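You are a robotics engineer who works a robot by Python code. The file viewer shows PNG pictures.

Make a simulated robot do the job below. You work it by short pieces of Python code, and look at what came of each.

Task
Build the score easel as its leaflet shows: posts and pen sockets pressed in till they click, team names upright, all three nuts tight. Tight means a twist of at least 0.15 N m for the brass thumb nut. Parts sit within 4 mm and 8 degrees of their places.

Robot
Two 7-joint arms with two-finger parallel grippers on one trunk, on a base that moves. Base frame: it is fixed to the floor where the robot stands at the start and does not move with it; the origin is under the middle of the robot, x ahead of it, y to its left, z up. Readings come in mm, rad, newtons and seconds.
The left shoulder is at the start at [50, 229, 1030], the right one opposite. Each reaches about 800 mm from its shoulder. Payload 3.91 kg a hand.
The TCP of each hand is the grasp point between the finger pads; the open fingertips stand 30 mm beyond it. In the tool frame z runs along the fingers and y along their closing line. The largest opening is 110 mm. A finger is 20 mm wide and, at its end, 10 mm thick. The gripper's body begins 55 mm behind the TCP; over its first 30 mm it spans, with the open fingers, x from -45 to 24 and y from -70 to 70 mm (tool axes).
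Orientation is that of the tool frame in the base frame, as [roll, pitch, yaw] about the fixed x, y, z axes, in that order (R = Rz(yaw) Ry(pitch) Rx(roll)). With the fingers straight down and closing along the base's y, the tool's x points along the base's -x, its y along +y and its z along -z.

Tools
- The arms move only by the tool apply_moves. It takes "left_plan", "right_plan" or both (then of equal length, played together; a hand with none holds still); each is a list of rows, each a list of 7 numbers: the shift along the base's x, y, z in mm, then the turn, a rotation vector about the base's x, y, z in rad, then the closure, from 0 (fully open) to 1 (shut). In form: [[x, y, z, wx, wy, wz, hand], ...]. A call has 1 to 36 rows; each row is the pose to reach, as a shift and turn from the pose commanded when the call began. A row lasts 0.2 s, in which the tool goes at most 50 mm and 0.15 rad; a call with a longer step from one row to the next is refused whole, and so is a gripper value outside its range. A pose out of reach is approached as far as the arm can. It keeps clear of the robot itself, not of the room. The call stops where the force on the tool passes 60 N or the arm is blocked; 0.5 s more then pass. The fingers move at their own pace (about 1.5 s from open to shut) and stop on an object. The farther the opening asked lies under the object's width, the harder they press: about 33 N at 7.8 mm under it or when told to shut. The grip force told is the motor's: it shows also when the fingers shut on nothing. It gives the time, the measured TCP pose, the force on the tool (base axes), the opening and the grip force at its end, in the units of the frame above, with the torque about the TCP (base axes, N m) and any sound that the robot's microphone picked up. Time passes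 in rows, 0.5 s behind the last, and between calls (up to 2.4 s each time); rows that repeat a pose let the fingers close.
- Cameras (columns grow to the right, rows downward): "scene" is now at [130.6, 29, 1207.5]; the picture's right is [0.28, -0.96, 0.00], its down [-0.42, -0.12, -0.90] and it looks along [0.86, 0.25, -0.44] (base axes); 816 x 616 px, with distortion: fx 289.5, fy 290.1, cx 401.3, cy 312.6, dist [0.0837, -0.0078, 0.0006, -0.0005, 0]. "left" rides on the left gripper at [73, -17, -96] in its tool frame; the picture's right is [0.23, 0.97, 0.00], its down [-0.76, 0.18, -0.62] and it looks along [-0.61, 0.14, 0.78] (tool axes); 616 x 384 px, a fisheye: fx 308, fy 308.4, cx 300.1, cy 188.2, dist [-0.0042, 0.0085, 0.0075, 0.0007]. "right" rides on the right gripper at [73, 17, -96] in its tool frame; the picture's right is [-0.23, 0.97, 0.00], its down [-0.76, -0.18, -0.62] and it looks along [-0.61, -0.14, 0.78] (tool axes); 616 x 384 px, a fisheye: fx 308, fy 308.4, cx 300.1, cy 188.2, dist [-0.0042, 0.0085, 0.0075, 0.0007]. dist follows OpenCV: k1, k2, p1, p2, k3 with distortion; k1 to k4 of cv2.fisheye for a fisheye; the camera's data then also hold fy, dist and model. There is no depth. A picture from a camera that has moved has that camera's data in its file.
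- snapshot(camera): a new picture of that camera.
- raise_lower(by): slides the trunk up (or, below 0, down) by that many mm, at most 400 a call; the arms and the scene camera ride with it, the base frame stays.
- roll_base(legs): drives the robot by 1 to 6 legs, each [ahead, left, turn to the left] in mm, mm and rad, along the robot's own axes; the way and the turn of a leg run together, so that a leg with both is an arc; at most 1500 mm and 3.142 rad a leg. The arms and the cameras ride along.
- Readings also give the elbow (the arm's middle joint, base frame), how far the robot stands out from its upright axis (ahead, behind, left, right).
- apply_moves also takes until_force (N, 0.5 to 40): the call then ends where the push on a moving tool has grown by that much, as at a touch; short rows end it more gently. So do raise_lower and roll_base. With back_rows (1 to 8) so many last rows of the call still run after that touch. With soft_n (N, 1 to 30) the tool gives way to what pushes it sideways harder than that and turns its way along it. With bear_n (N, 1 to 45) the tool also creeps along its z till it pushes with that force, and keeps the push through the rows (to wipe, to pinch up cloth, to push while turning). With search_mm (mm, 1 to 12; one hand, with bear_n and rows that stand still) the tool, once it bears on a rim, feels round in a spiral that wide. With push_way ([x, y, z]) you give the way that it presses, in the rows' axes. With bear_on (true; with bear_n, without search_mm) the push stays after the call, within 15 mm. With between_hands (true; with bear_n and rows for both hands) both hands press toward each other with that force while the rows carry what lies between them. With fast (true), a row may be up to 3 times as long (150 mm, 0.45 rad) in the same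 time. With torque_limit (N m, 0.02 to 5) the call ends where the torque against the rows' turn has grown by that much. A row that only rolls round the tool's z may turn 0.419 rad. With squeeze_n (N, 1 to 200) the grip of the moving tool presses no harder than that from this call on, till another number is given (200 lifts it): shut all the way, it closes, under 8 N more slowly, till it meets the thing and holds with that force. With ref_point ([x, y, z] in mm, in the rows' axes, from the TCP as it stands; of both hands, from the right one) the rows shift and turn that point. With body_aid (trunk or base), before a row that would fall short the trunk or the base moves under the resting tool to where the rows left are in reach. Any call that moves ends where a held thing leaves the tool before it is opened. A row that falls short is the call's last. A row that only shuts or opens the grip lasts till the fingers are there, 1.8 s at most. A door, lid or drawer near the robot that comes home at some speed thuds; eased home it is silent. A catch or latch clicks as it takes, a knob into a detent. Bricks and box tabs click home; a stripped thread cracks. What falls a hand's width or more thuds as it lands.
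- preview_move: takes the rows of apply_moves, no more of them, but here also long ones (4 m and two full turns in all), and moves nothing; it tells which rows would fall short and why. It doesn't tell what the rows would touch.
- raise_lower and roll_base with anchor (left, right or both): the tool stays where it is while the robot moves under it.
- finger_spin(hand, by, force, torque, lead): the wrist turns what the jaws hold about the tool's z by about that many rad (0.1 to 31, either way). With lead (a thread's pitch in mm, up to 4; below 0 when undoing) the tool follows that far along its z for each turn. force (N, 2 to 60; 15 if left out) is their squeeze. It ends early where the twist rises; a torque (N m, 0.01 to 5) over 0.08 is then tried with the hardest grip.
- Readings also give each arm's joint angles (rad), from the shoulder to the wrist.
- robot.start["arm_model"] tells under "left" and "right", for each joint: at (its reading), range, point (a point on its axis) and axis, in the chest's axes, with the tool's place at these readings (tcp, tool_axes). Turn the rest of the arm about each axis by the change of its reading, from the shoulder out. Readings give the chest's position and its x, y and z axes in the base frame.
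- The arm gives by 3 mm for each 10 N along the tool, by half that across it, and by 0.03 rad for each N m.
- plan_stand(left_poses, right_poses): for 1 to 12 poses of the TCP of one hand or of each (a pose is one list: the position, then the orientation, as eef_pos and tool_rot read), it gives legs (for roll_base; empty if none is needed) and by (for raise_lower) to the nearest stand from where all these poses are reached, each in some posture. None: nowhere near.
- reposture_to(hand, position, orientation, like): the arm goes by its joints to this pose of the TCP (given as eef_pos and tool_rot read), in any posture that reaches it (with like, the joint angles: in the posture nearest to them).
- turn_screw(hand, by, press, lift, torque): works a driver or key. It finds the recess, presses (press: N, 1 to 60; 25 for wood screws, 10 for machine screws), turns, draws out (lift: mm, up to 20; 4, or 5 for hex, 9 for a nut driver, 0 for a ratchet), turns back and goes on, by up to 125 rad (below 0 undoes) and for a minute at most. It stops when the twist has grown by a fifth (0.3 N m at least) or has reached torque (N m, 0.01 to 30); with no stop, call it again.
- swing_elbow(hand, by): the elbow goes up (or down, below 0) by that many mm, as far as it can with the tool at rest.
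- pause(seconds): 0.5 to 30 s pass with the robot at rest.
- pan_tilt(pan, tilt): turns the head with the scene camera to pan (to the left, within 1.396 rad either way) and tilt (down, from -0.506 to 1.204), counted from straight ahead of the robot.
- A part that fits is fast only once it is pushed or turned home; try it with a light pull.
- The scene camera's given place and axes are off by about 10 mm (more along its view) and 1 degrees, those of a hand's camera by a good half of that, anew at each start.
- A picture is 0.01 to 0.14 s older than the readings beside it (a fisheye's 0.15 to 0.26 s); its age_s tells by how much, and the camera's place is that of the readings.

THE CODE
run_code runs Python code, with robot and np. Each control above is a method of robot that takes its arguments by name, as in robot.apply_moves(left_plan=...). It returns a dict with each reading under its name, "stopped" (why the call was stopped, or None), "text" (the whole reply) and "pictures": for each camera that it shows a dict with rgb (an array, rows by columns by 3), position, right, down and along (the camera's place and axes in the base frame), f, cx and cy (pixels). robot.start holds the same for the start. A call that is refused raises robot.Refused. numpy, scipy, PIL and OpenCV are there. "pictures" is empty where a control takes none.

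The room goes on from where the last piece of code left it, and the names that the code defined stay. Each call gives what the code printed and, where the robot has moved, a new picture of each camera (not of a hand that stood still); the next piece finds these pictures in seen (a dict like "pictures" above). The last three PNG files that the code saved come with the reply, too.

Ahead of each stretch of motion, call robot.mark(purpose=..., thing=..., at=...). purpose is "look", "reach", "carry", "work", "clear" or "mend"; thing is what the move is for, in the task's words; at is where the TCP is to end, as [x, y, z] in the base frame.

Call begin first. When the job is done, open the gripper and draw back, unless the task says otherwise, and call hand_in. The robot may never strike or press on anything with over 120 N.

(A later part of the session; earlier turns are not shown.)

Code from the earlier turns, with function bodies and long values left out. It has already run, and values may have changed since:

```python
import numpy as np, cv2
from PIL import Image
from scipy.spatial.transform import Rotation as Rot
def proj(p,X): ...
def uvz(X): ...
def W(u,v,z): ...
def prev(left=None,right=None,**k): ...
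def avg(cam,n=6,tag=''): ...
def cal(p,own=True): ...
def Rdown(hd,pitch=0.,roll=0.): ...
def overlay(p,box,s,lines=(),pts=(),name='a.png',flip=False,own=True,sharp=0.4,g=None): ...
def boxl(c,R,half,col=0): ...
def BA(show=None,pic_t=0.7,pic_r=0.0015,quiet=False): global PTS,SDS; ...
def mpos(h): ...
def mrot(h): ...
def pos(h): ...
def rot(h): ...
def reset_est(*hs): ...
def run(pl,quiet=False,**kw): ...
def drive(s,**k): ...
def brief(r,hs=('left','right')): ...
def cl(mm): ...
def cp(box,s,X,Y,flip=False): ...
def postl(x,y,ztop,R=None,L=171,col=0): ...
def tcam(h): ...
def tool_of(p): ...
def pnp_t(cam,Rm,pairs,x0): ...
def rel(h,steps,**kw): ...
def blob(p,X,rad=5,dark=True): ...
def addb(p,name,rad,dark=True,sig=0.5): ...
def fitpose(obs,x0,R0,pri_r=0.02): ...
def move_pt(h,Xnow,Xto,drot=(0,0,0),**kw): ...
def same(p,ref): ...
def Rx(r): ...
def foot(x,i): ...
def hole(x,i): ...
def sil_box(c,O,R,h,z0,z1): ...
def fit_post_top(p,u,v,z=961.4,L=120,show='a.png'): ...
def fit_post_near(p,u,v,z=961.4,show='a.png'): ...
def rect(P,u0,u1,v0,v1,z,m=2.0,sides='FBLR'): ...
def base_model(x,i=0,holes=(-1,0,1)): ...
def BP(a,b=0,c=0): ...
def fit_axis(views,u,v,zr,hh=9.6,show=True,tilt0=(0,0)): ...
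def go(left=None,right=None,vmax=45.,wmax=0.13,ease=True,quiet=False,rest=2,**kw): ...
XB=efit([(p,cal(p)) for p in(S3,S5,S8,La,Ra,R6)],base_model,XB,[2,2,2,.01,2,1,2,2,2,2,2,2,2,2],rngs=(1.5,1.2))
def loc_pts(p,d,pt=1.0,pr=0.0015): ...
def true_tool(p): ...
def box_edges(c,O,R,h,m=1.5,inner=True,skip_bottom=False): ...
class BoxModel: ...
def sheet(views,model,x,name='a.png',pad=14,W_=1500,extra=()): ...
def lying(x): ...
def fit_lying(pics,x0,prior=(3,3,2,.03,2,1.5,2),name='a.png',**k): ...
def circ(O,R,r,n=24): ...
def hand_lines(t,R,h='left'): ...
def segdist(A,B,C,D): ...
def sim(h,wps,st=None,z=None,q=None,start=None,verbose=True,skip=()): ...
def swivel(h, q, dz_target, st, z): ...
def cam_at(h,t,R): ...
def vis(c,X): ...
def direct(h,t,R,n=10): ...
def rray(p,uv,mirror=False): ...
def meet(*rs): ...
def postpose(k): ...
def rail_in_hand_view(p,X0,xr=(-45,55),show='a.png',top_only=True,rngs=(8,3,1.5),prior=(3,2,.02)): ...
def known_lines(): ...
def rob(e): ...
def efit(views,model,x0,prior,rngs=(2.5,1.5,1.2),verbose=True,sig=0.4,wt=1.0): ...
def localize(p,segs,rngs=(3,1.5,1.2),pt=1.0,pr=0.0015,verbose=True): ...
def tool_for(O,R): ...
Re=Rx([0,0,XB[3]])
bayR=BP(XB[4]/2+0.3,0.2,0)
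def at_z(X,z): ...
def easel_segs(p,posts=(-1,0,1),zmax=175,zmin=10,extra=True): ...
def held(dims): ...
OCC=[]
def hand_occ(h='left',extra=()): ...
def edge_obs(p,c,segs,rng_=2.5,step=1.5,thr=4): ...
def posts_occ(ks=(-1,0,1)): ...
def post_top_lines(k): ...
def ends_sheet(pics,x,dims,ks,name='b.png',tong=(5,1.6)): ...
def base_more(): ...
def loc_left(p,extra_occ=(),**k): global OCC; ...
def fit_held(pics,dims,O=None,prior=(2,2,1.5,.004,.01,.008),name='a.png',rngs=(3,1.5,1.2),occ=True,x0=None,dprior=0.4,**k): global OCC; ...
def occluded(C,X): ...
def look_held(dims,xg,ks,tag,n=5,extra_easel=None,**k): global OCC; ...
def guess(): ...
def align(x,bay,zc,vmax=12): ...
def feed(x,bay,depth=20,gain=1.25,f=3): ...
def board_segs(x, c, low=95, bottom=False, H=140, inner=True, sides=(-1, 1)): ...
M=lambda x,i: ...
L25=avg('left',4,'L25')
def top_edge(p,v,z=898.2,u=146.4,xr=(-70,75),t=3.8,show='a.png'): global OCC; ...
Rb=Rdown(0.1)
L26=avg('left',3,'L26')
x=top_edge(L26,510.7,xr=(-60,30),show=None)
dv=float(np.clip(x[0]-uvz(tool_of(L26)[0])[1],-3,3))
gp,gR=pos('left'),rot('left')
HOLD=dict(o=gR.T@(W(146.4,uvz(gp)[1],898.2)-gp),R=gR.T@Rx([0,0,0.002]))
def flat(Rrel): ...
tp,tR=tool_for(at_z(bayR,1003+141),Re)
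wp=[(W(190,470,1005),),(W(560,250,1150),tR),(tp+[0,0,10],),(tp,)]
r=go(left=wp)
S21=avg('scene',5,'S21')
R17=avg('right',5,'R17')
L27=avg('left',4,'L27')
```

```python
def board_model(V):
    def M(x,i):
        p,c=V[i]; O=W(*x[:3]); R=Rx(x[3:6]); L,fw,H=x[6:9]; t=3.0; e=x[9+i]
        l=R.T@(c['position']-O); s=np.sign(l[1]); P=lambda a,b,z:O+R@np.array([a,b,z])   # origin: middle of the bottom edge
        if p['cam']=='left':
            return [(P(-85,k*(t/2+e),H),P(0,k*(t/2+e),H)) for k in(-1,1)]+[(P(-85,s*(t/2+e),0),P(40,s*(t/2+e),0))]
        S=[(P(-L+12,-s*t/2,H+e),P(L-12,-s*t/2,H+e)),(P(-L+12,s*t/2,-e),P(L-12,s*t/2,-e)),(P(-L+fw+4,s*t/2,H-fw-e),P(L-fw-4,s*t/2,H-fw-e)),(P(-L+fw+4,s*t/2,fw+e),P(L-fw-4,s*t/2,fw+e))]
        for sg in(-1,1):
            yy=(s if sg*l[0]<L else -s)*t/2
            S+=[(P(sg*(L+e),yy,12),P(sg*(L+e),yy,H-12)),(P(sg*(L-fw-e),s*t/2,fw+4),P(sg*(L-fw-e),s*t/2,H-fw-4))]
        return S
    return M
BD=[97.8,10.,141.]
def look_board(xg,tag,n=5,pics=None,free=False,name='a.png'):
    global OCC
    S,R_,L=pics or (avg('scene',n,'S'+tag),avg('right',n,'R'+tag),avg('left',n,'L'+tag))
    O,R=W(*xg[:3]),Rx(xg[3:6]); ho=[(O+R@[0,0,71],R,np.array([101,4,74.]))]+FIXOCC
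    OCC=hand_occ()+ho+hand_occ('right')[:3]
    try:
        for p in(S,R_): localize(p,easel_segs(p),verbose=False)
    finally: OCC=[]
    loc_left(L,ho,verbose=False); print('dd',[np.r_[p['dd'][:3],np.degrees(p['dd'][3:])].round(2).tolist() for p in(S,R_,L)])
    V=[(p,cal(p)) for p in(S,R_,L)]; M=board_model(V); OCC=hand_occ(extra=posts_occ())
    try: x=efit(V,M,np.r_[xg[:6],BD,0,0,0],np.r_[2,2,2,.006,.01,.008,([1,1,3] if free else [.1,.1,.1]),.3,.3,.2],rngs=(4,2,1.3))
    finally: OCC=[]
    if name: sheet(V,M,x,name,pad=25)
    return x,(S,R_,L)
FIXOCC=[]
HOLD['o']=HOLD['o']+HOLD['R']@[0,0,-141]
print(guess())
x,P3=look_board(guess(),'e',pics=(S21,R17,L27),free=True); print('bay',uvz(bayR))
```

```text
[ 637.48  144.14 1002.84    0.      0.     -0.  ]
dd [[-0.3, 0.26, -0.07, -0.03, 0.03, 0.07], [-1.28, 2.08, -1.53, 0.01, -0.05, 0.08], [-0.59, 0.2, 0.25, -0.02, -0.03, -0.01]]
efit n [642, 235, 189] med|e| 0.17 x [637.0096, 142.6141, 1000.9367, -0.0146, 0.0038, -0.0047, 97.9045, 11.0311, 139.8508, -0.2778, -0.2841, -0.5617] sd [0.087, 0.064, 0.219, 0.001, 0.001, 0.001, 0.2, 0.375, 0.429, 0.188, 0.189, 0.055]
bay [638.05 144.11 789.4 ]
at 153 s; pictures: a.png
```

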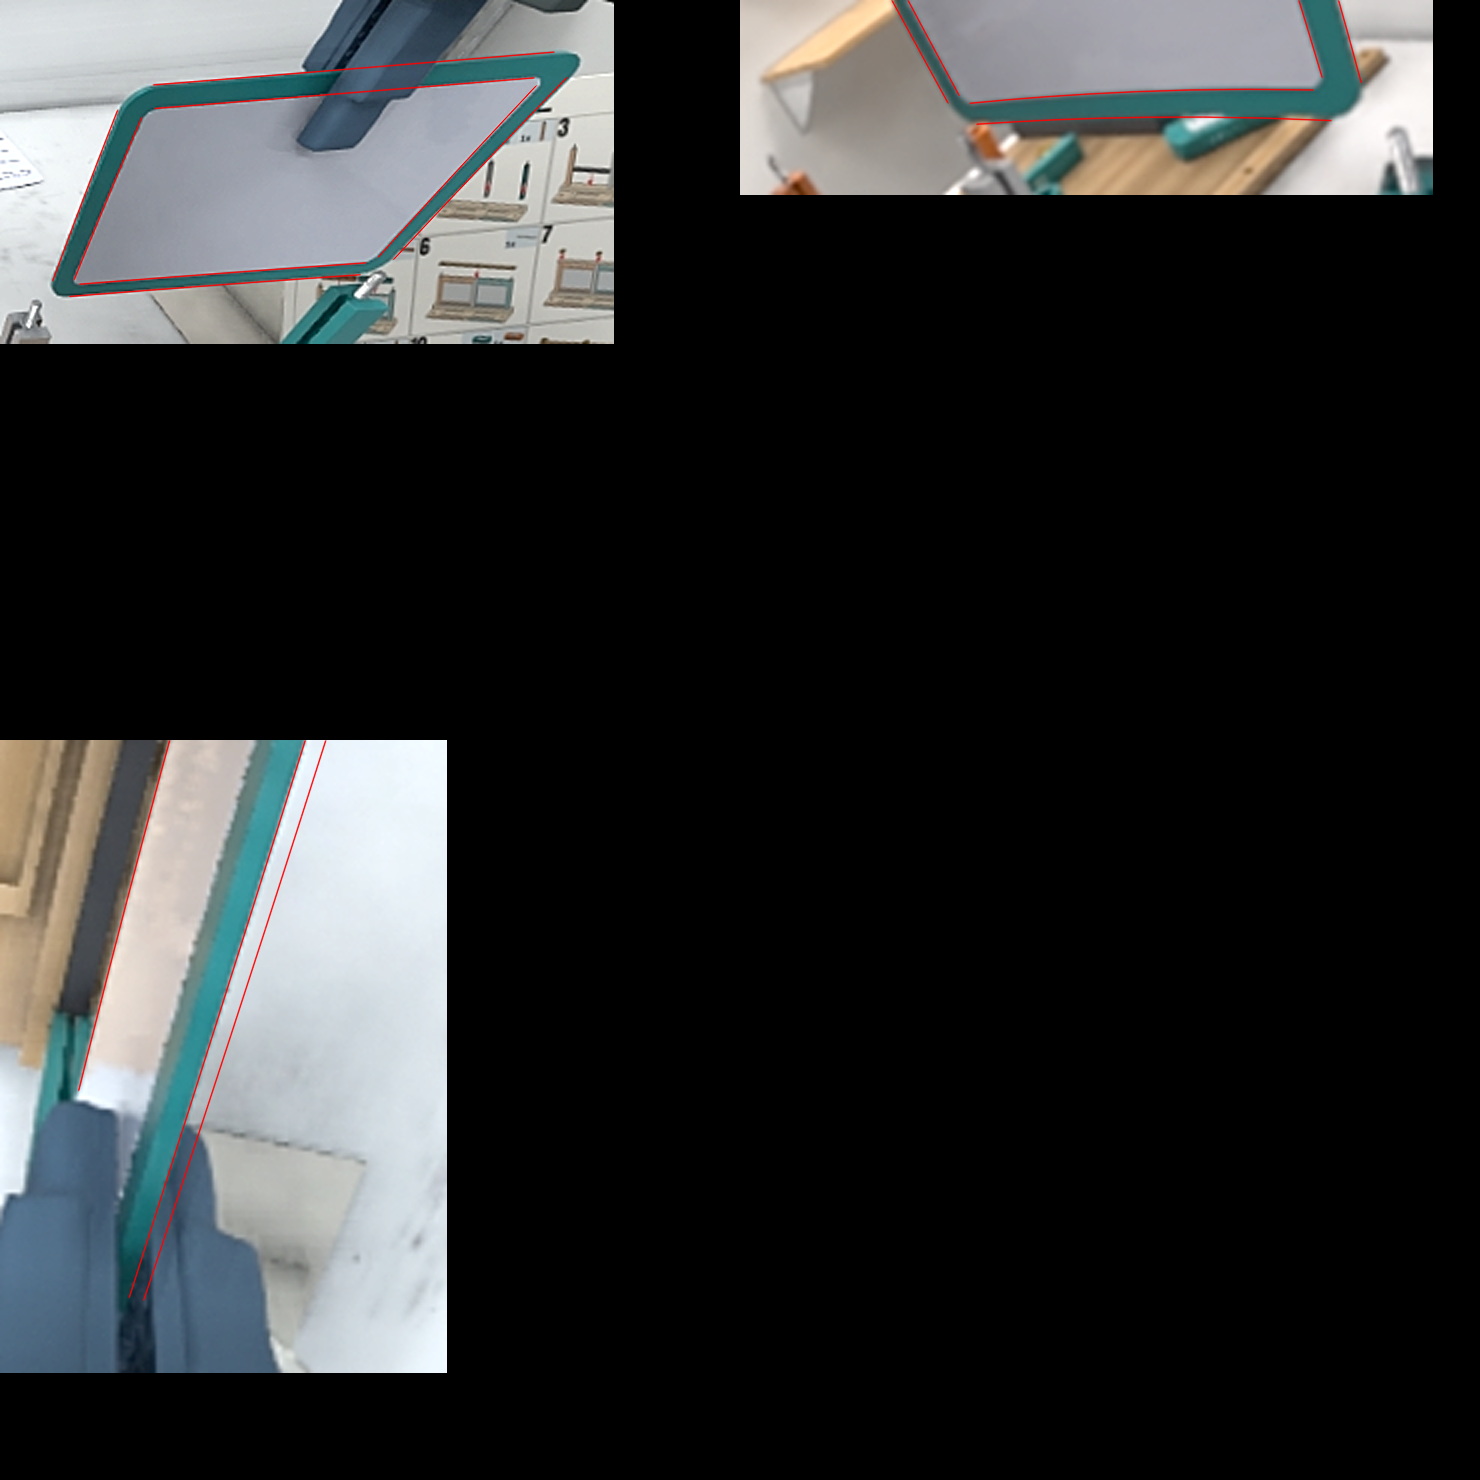

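```python
_bm=board_model
def board_model(V):
    M0=_bm(V)
    def M(x,i):
        S=M0(x,i)
        if V[i][0]['cam']=='left':
            s=np.sign((Rx(x[3:6]).T@(V[i][1]['position']-W(*x[:3])))[1]); return [S[0] if s>0 else S[1],S[2]]
        return S
    return M
BD=[97.9,10.8,140.]
x,P3=look_board([637.2,142.6,1001.2,0,0.002,-0.003],'e',pics=(S21,R17,L27),free=True); print('bay',uvz(bayR),'tool',uvz(true_tool(L27)[0]))
```

```text
dd [[-0.3, 0.26, -0.07, -0.03, 0.03, 0.07], [-1.28, 2.08, -1.53, 0.01, -0.05, 0.08], [-0.59, 0.2, 0.25, -0.02, -0.03, -0.01]]
efit n [654, 236, 183] med|e| 0.12 x [636.1931, 142.9811, 1001.0632, 0.0042, 0.0015, -0.0027, 97.4757, 10.3826, 140.814, 0.071, 0.2211, -0.2537] sd [0.087, 0.084, 0.208, 0.001, 0.001, 0.001, 0.213, 0.38, 0.418, 0.191, 0.192, 0.085]
bay [638.05 144.11 789.4 ] tool [ 637.91  142.11 1138.69]
at 153 s; pictures: a.png
```

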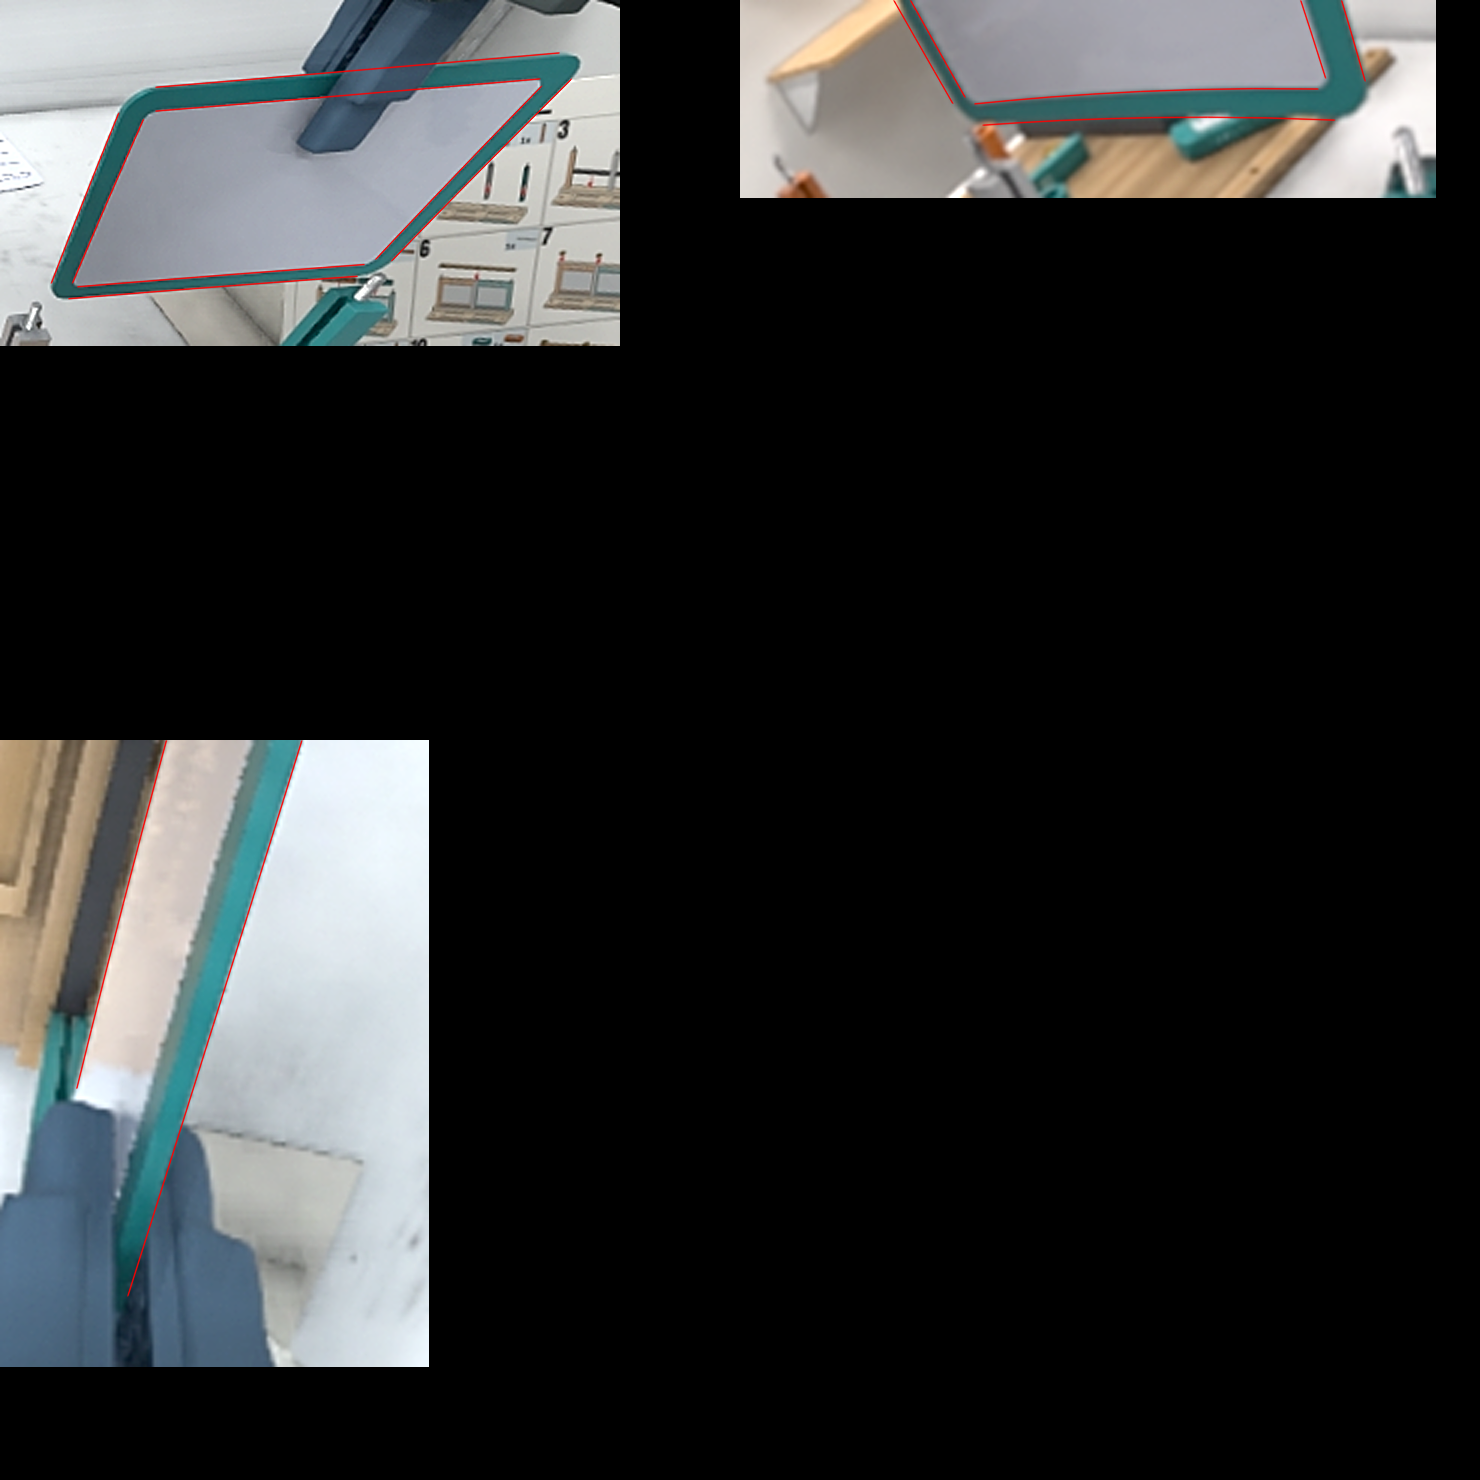

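```python
BD=[97.5,10.4,140.8]
r=align(x,bayR,978.5)
x,P3=look_board(guess(),'f'); print('bay',uvz(bayR))
```

```text
t 154.3 stopped: None
  left uvz [ 638.82  145.08 1115.9 ] z [0.0, -0.006, -1.0] y [-0.007, 1.0, -0.006] Fuvz [-1.38 -0.27 -0.1 ] T [-0.01  0.02  0.03] open 2.3 gf 32.8 
    q [2.11, -0.11, -1.716, 1.169, 2.147, -1.604, 0.143] elbow [ 341.  169. 1282.] chest 1131.6
  >> left joints allow a turn about the tool's z of: [3.142, -3.142]
  >> stops so far: 1
dd [[-0.37, 0.2, -0.04, -0.04, 0.03, 0.07], [-1.19, 2.0, -1.49, 0.01, -0.04, 0.08], [0.07, -1.48, -0.48, 0.09, -0.01, 0.03]]
efit n [607, 286, 185] med|e| 0.12 x [636.7145, 143.2988, 978.2166, -0.0047, 0.002, 0.0065, 97.4981, 10.3311, 140.8489, 0.1126, -0.0607, -0.2406] sd [0.081, 0.068, 0.072, 0.001, 0.001, 0.0, 0.062, 0.08, 0.09, 0.059, 0.071, 0.072]
bay [638.05 144.11 789.4 ]
at 154 s; pictures: scene, left, a.png
```

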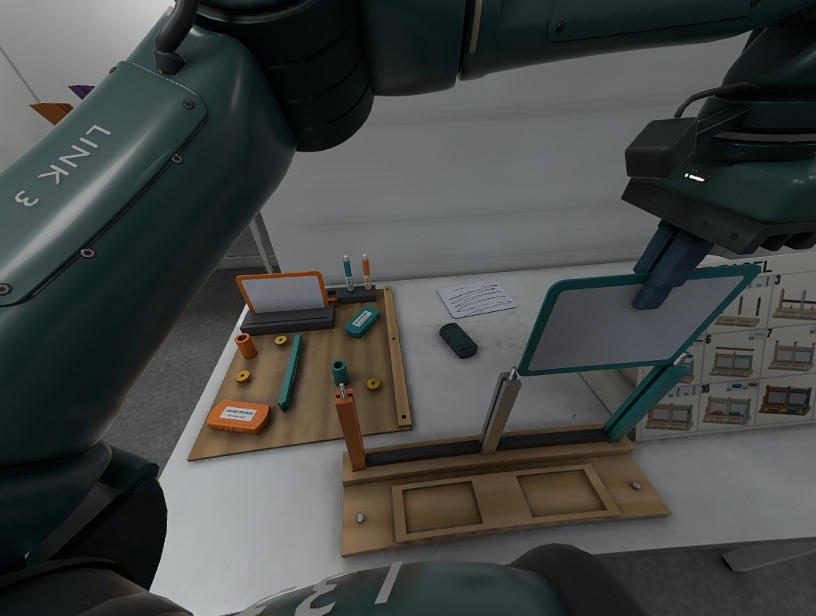

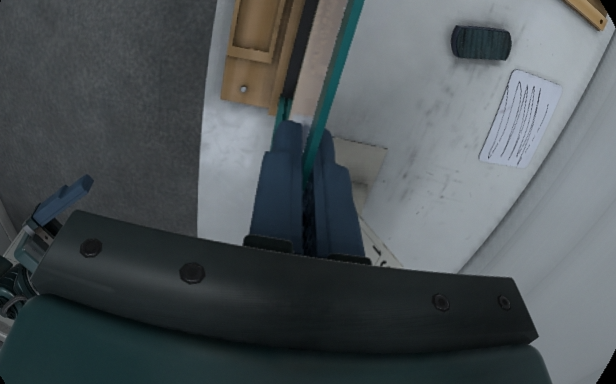

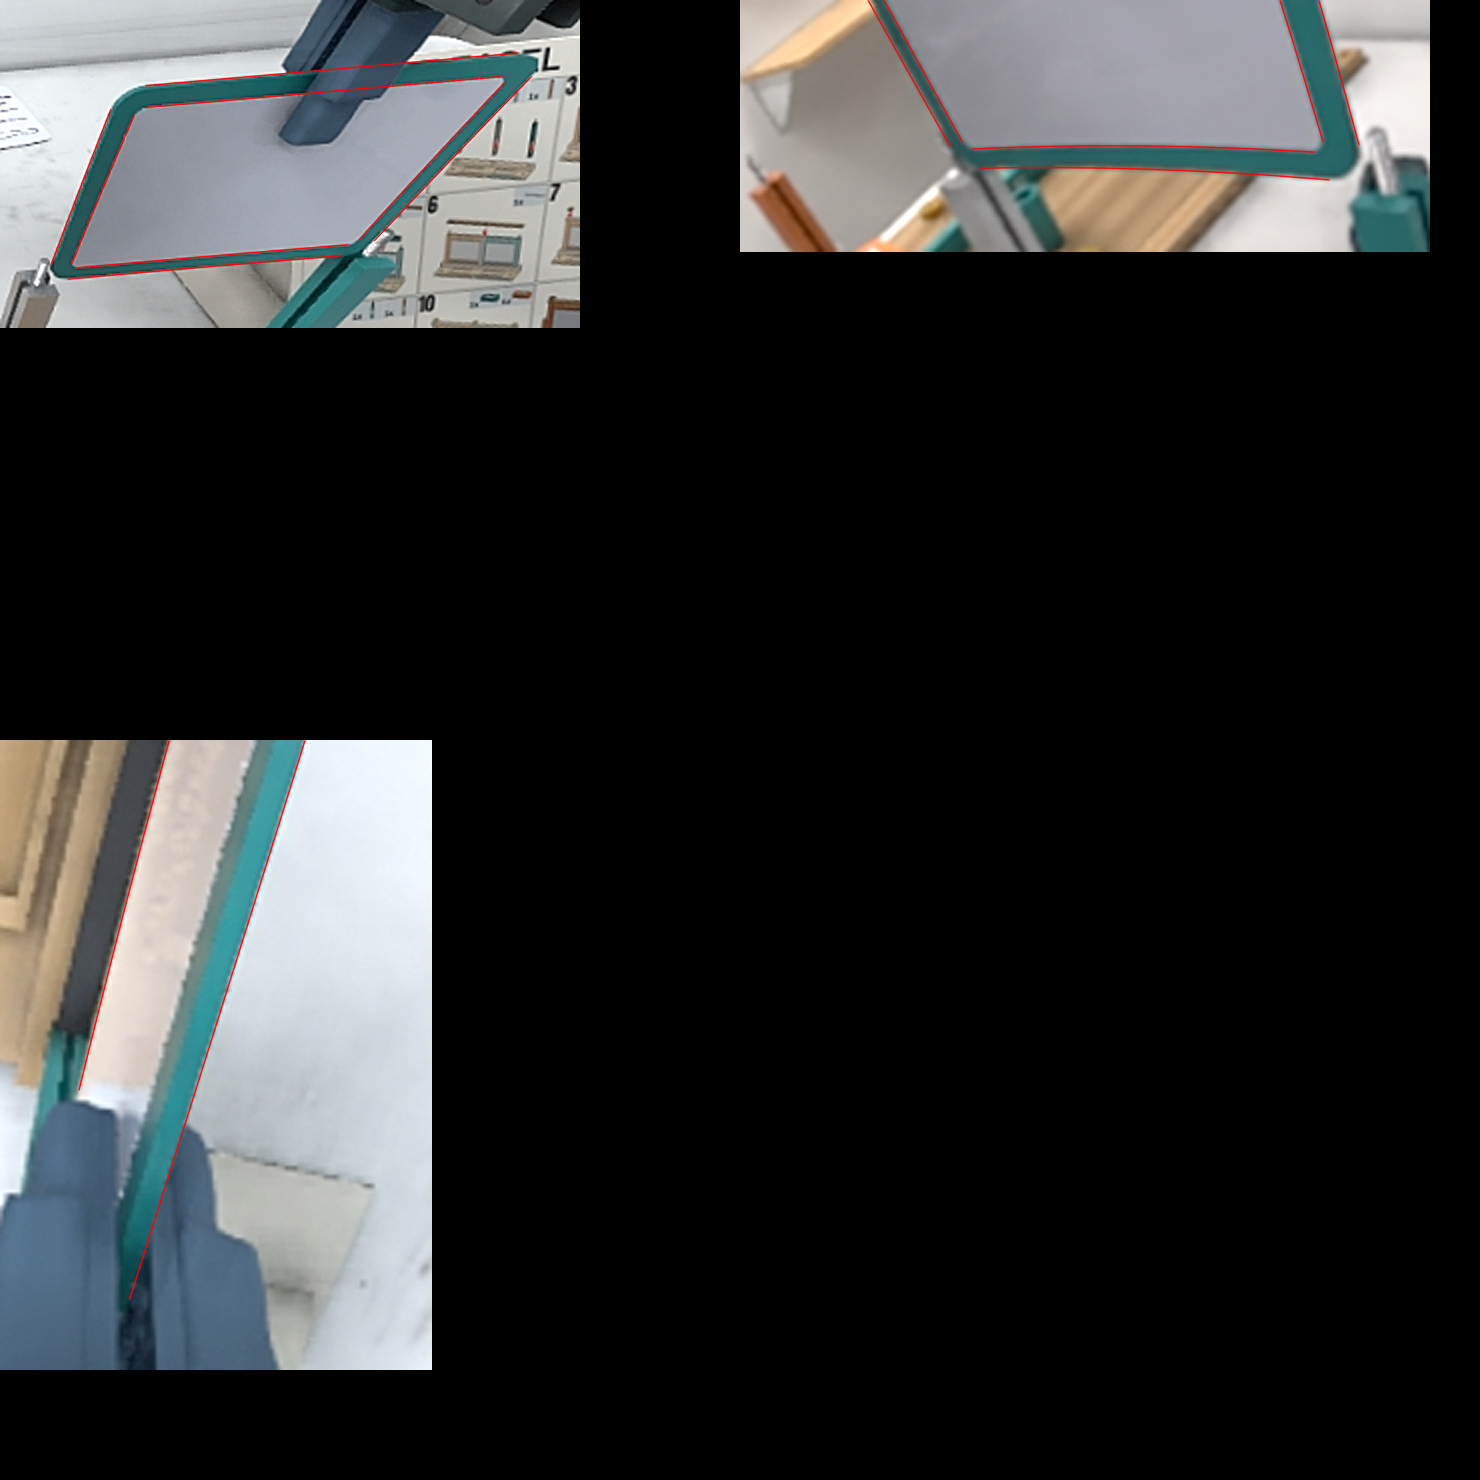

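```python
robot.mark(purpose="work", thing="teal board", at=list(W(639,144,941)))
def feed(x,bay,depth=22,gain=1.15,f=4,yawgain=0.0):
    d=(uvz(bay)[:2]-x[:2])*gain; w=(0,0,(XB[3]-x[5])*yawgain); print('corr',d,w)
    return rel('left',[((d[0],d[1],0),w)]*2+[((d[0],d[1],-z),w) for z in (1.5,3,5,7,10,14,18,depth)],until_force=f)
r=feed(x,bayR)
```

```text
corr [1.53 0.94] (0, 0, np.float64(-0.0))
t 156.4 stopped: stopped in row 8 (left hand): the force on the tool changed by as much as was asked; the commanded pose now lies on the row's line, as far along as the tool got
  left uvz [ 641.64  147.7  1110.4 ] z [0.002, -0.006, -1.0] y [-0.007, 1.0, -0.006] Fuvz [-0.95  0.06  1.1 ] T [-0.   -0.07  0.03] open 2.3 gf 32.3 
    q [2.094, -0.115, -1.717, 1.157, 2.133, -1.6, 0.138] elbow [ 340.  170. 1282.] chest 1131.5
  >> left joints allow a turn about the tool's z of: [3.142, -3.142]
  >> stops so far: 1
  >> stopped in row 8 (left hand): the force on the tool changed by as much as was asked; the commanded pose now lies on the row's line, as far along as the tool got
at 156 s; pictures: scene, left
```

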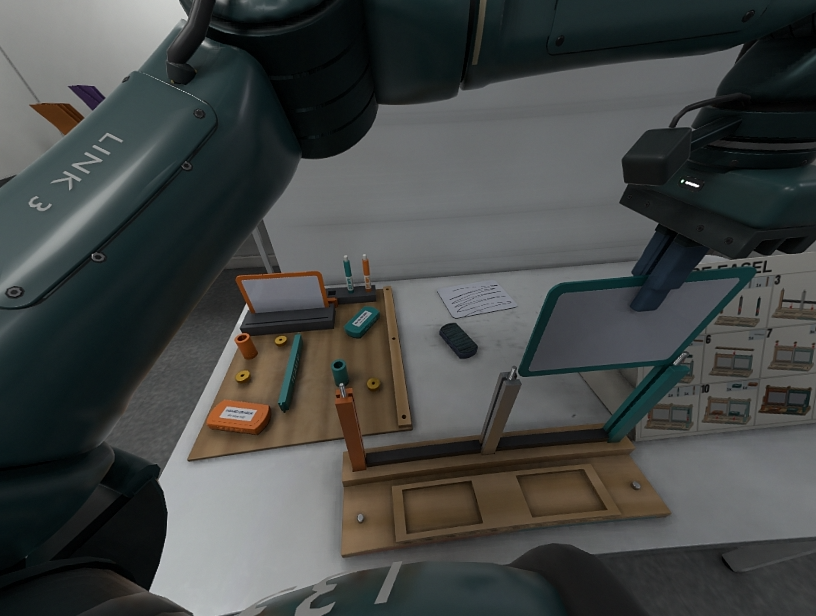

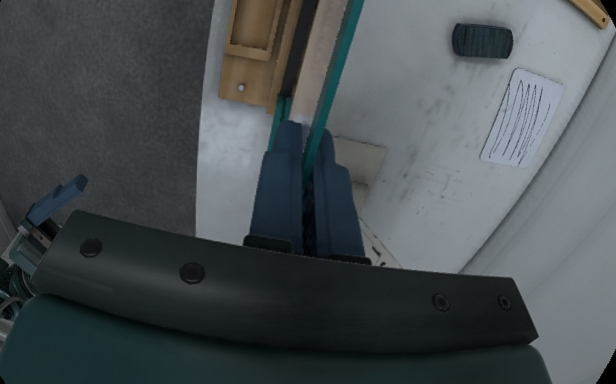

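```python
xg=x.copy(); xg[:3]+=[1.8,1.5,-5]
x,P3=look_board(xg,'g'); print('bay',uvz(bayR))
def board_ends(pics,x,ks,name='b.png'):
    rows=[]; O,R=W(*x[:3]),Rx(x[3:6])
    for p in pics:
        row=[]
        for k,sg in zip(ks,(-1,1)):
            uv=proj(cal(p),BP(k*XB[4]-sg*8,0,188)).astype(int); uv=np.clip(uv,22,np.array(p['rgb'].shape[1::-1])-22)
            row.append(overlay(p,(uv[0]-22,uv[1]-22,uv[0]+22,uv[1]+22),14,post_top_lines(k)+boxl(O+R@[0,0,70],R,[BD[0],1.5,70]),name=None,sharp=0.2,g=0.55))
        rows.append(np.hstack(row))
    Image.fromarray(np.vstack(rows)).save(name)
board_ends(P3[:2],x,(0,1))
```

```text
dd [[-0.21, 0.25, -0.0, -0.04, 0.03, 0.07], [-0.99, 2.15, -1.35, 0.0, -0.03, 0.1], [-1.29, -0.67, -0.24, 0.04, -0.06, -0.03]]
efit n [569, 288, 181] med|e| 0.11 x [640.2848, 146.292, 973.1194, -0.0049, -0.0023, 0.0059, 97.427, 10.402, 140.8172, 0.0575, -0.1153, -0.1862] sd [0.083, 0.07, 0.073, 0.001, 0.001, 0.0, 0.06, 0.081, 0.09, 0.06, 0.071, 0.073]
bay [638.05 144.11 789.4 ]
at 156 s; pictures: a.png, b.png
```

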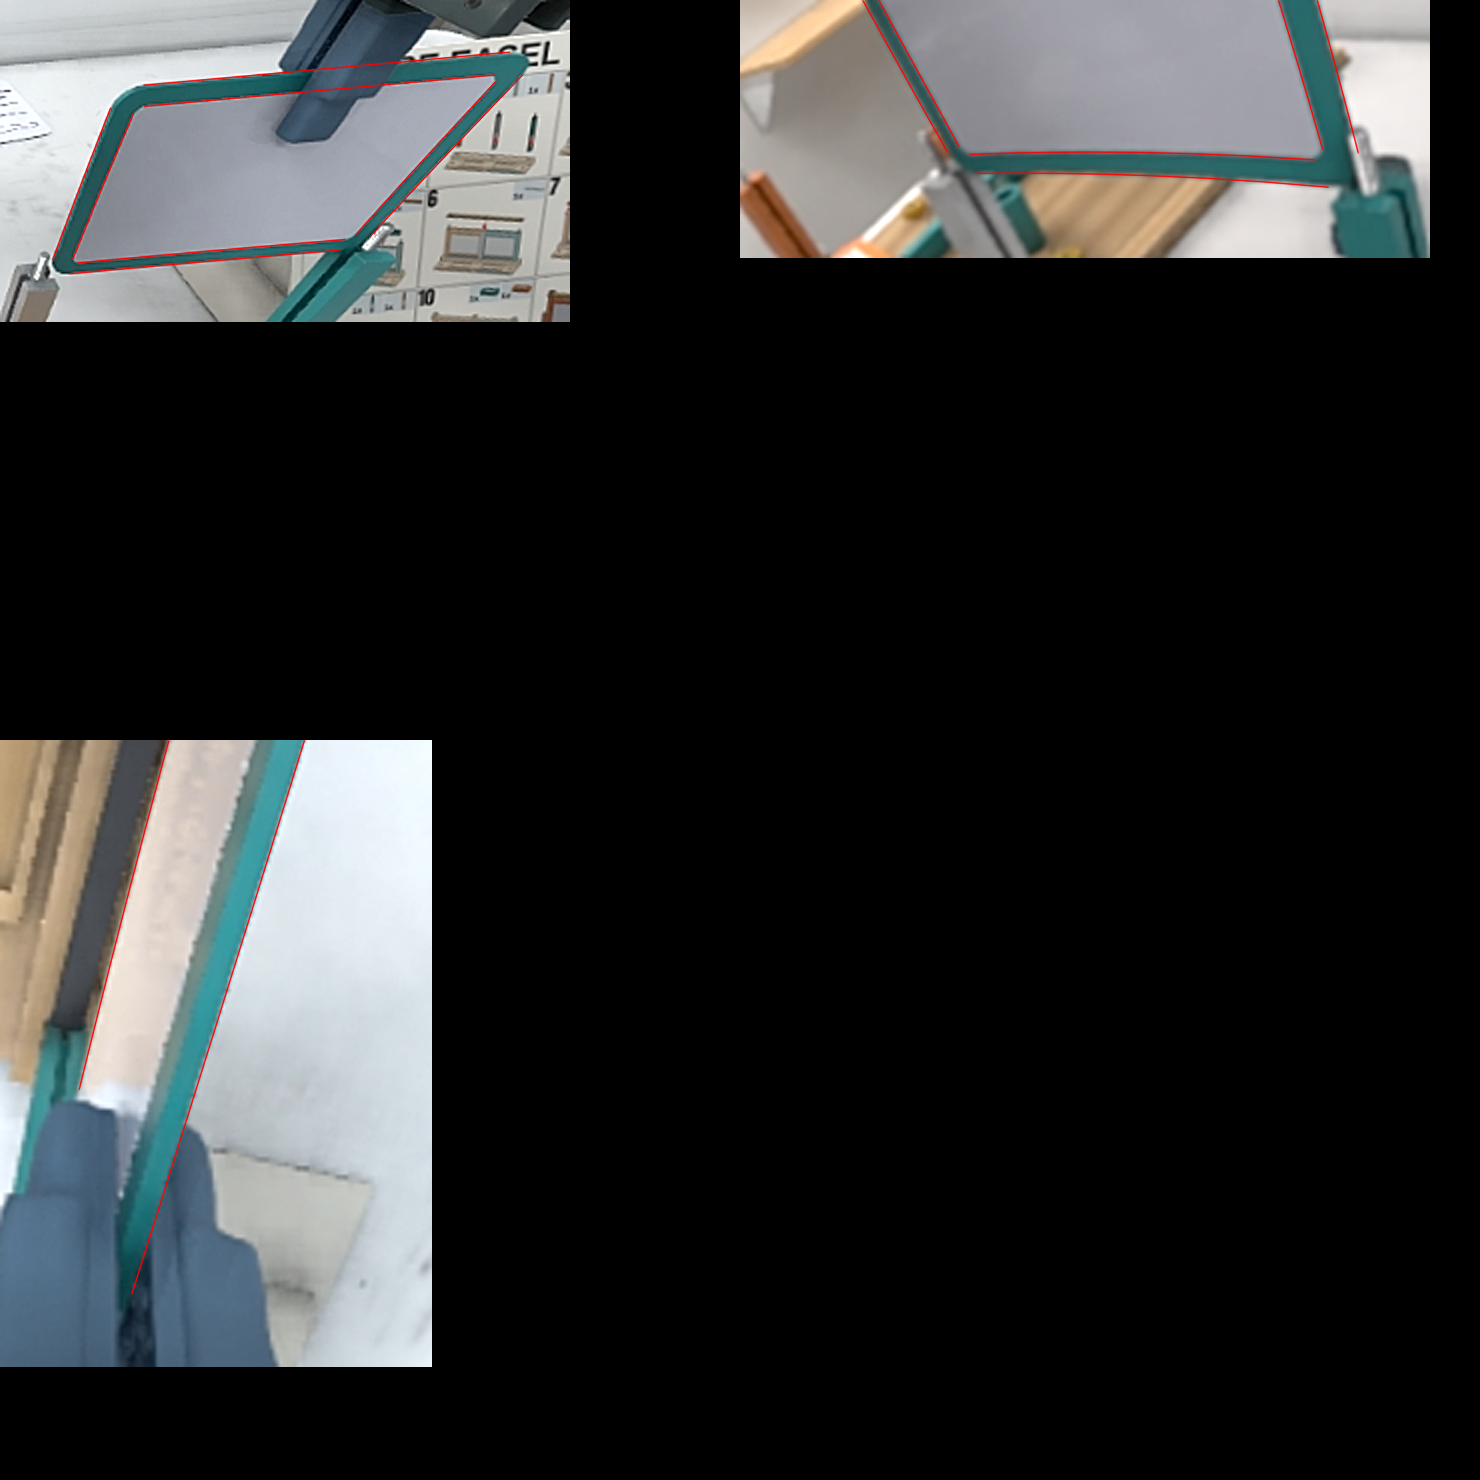

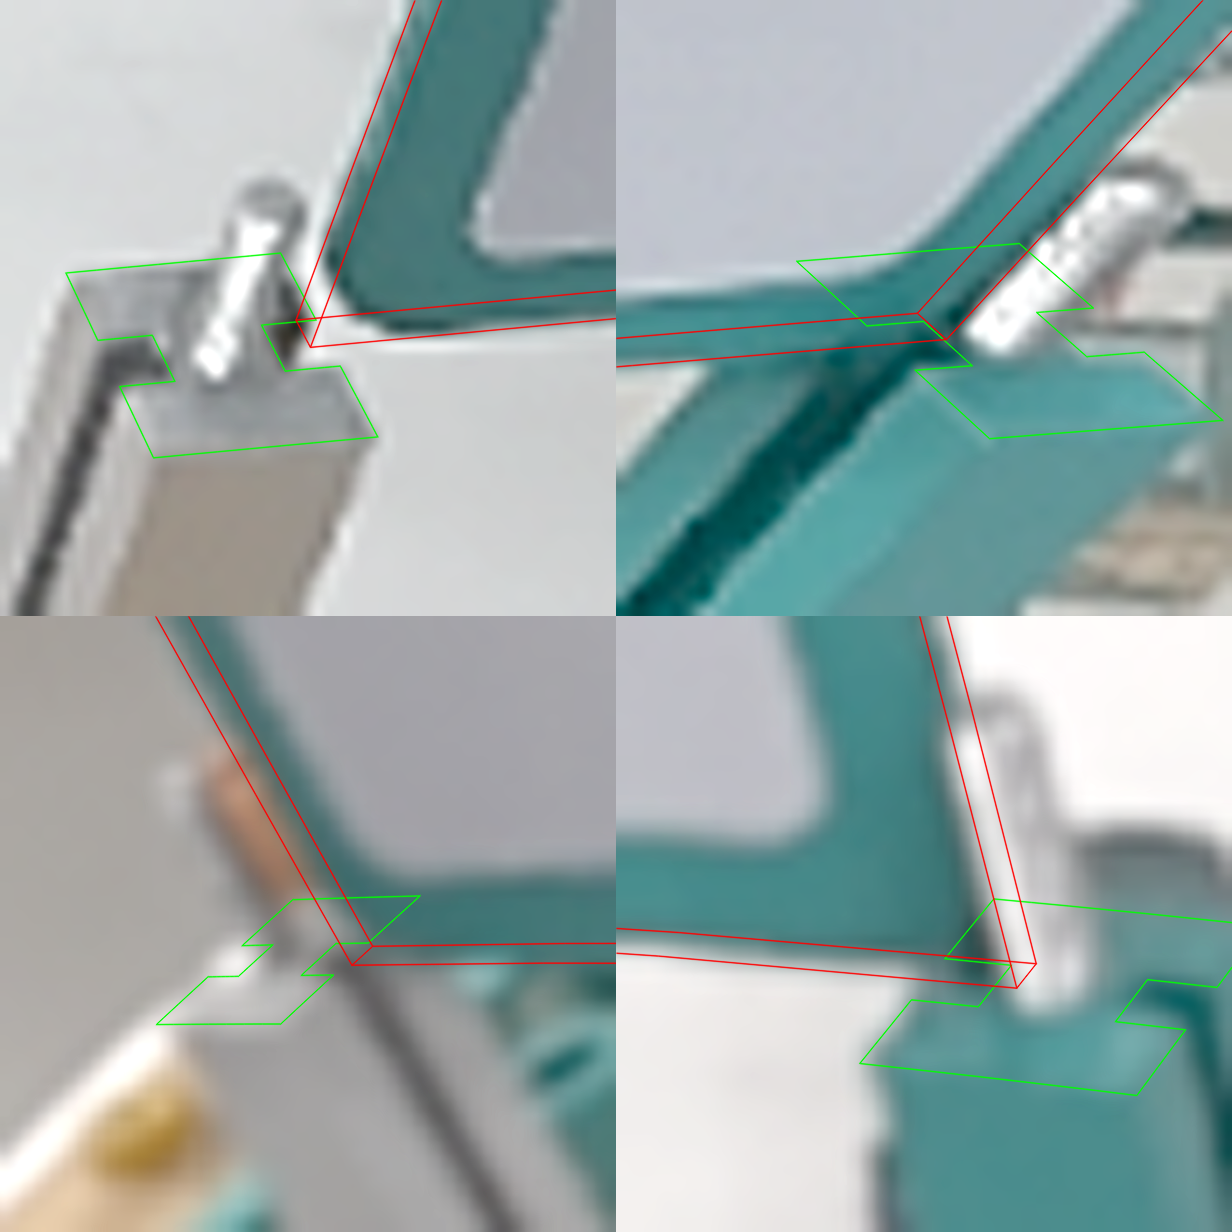

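```python
d=(-2.0,-1.9,1.5)
r=rel('left',[((-1,-1,1.5),),(d,),(d,),(d,)])
xg=x.copy(); xg[:3]+=d
x,P3=look_board(xg,'h',name=None); print('bay',uvz(bayR))
```

```text
t 157.3 stopped: None
  left uvz [ 639.92  145.59 1110.4 ] z [0.002, -0.004, -1.0] y [-0.008, 1.0, -0.004] Fuvz [ 0.77  0.21 -0.6 ] T [-0.02 -0.01  0.  ] open 2.3 gf 33.6 
    q [2.098, -0.106, -1.714, 1.182, 2.133, -1.595, 0.152] elbow [ 342.  170. 1280.] chest 1131.5
  >> left joints allow a turn about the tool's z of: [3.142, -3.142]
  >> stops so far: 1
dd [[-0.35, 0.2, -0.01, -0.04, 0.03, 0.06], [-1.28, 1.99, -1.49, 0.01, -0.05, 0.08], [-0.53, -0.69, -0.11, 0.04, -0.03, 0.01]]
efit n [591, 289, 186] med|e| 0.09 x [637.4635, 143.8057, 972.8969, -0.0039, -0.0018, 0.0063, 97.4458, 10.3774, 140.8359, 0.0689, -0.1042, -0.2131] sd [0.079, 0.068, 0.072, 0.001, 0.001, 0.0, 0.059, 0.081, 0.09, 0.059, 0.07, 0.07]
bay [638.05 144.11 789.4 ]
at 157 s; pictures: scene, left
```

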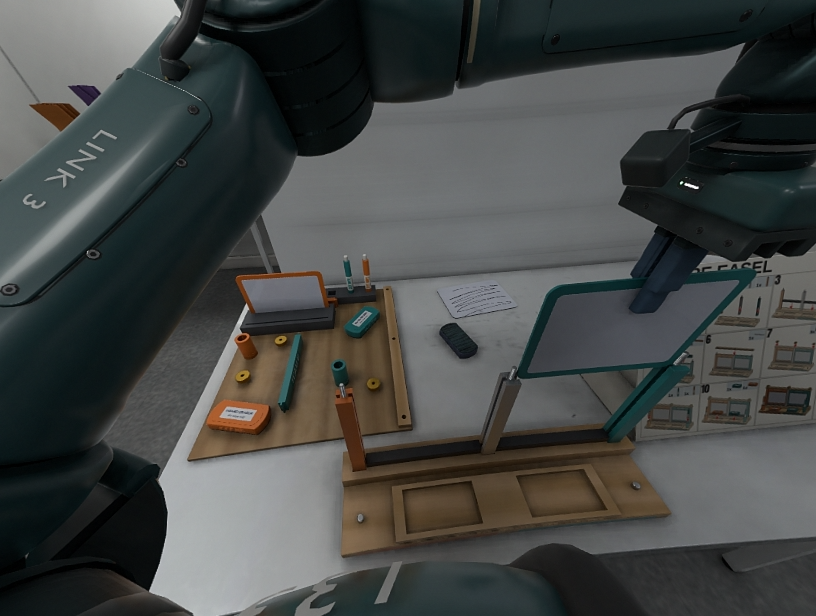

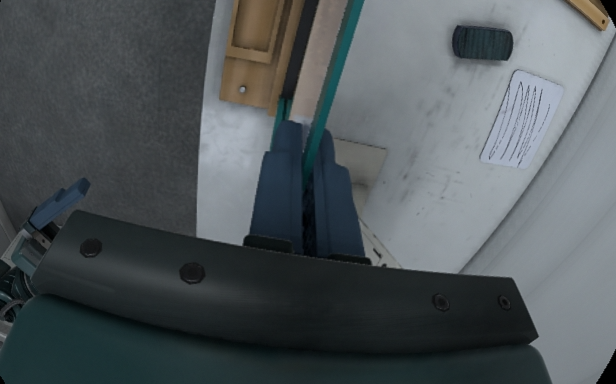

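```python
r=rel('left',[((0.2,-0.3*z/170,-z),) for z in [2,4,7,11,16]+list(np.arange(30,166,15))+[169,173,177]],until_force=5)
```

```text
t 162.5 stopped: stopped in row 12 (left hand): the force on the tool changed by as much as was asked; the commanded pose now lies on the row's line, as far along as the tool got
  left uvz [ 640.41  144.16 1013.2 ] z [-0.003, -0.003, -1.0] y [-0.009, 1.0, -0.003] Fuvz [-3.79  0.64 -1.2 ] T [0.   0.14 0.01] open 2.3 gf 33.0 
    q [1.955, -0.103, -1.813, 1.307, 2.023, -1.419, 0.222] elbow [ 348.  190. 1240.] chest 1129.8
  >> left joints allow a turn about the tool's z of: [3.142, -3.142]
  >> stops so far: 1
  >> stopped in row 12 (left hand): the force on the tool changed by as much as was asked; the commanded pose now lies on the row's line, as far along as the tool got
at 162 s; pictures: scene, left
```

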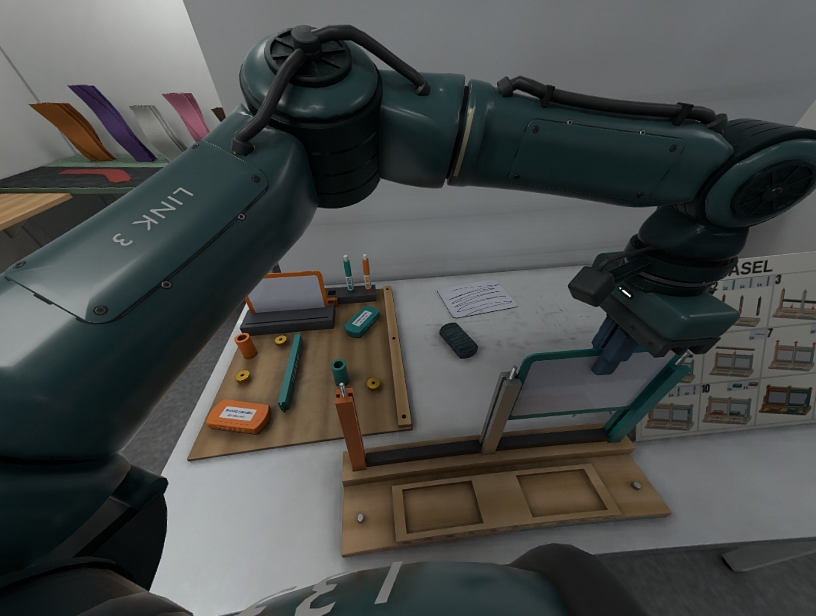

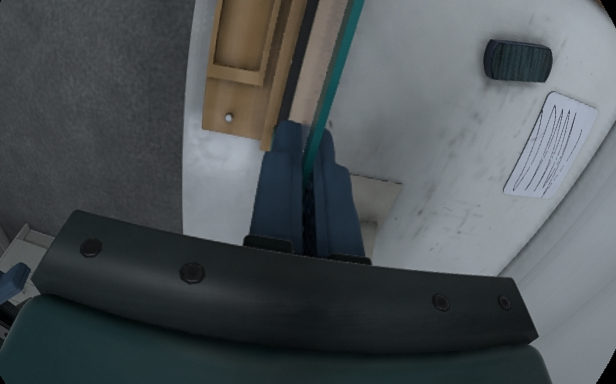

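```python
r=rel('left',[((-1.0,0,-3),)]+[((-1.3,0,-z),) for z in [12,26,40,54,66,71,75,79]],until_force=6)
```

```text
t 166.3 stopped: stopped in row 9 (left hand): the force on the tool changed by as much as was asked; the commanded pose now lies on the row's line, as far along as the tool got
  left uvz [639.78 145.75 941.9 ] z [0.001, -0.005, -1.0] y [-0.006, 1.0, -0.005] Fuvz [ 1.04 -0.03  0.4 ] T [ 0.07  0.02 -0.03] open 2.3 gf 32.9 
    q [1.84, -0.105, -1.897, 1.354, 1.925, -1.295, 0.258] elbow [ 354.  202. 1208.] chest 1132.1
  >> left joints allow a turn about the tool's z of: [3.316, -2.967]
  >> stops so far: 1
  >> stopped in row 9 (left hand): the force on the tool changed by as much as was asked; the commanded pose now lies on the row's line, as far along as the tool got
at 166 s; pictures: scene, left
```

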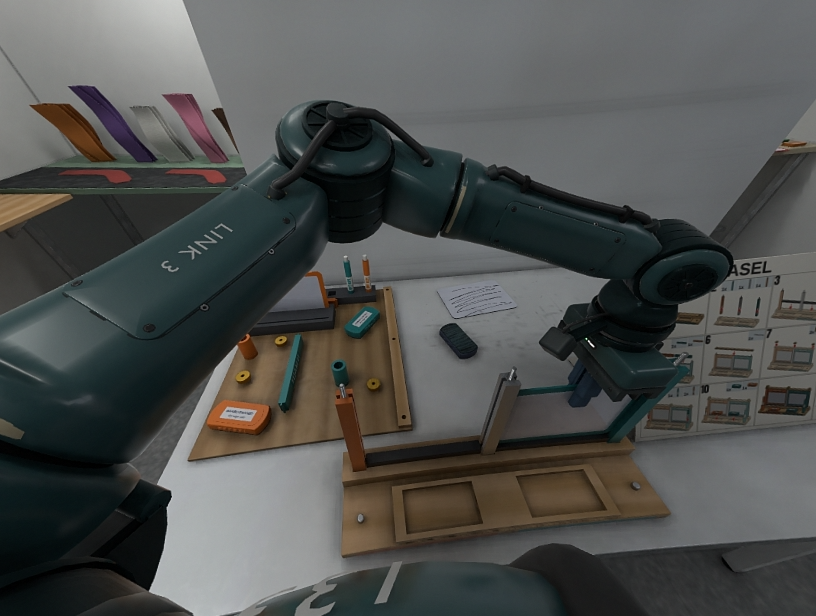

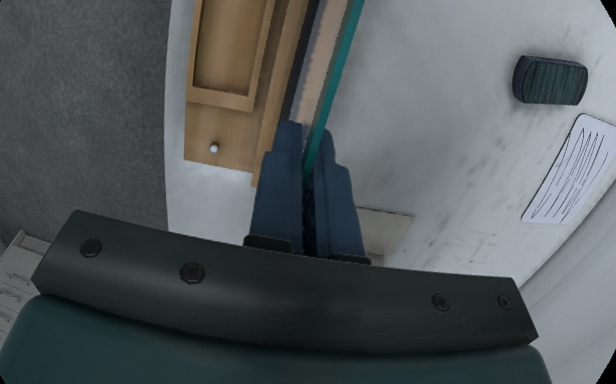

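```python
p0=pos('left'); Go=W(146.5,554.6,893)
robot.mark(purpose="clear", thing="teal board", at=list(p0+[0,0,65]))
r=rel('left',[((0,0,0),None,cl(28))],quiet=True)
robot.mark(purpose="reach", thing="orange board", at=list(Go))
wp=[(p0+[0,0,65],),(W(620,240,1020),),(W(170,530,985),Rb),(Go+[0,0,55],)]
r=go(left=wp)
L28=avg('left',4,'L28'); S22=avg('scene',4,'S22'); R18=avg('right',4,'R18')
x=top_edge(L28,554.6,xr=(-65,50),t=3.3)
```

```text
t 171.1 stopped: None
  left uvz [146.93 553.59 948.6 ] z [0.009, 0.003, -1.0] y [-0.008, 1.0, 0.003] Fuvz [-0.49 -0.86  0.2 ] T [ 0.01 -0.01 -0.01] open 28.2 gf 0.0 
    q [1.696, 0.764, -1.941, 0.55, 1.866, -1.499, -1.347] elbow [  98.  254. 1154.] chest 1132.3
  >> left joints allow a turn about the tool's z of: [1.571, -4.363]
  >> stops so far: 1
efit n [266] med|e| 0.08 x [555.6236, 0.0001, 3.9285] sd [0.024, 0.001, 0.044]
dv 1.198781179310913
at 171 s; pictures: scene, left, a.png
```

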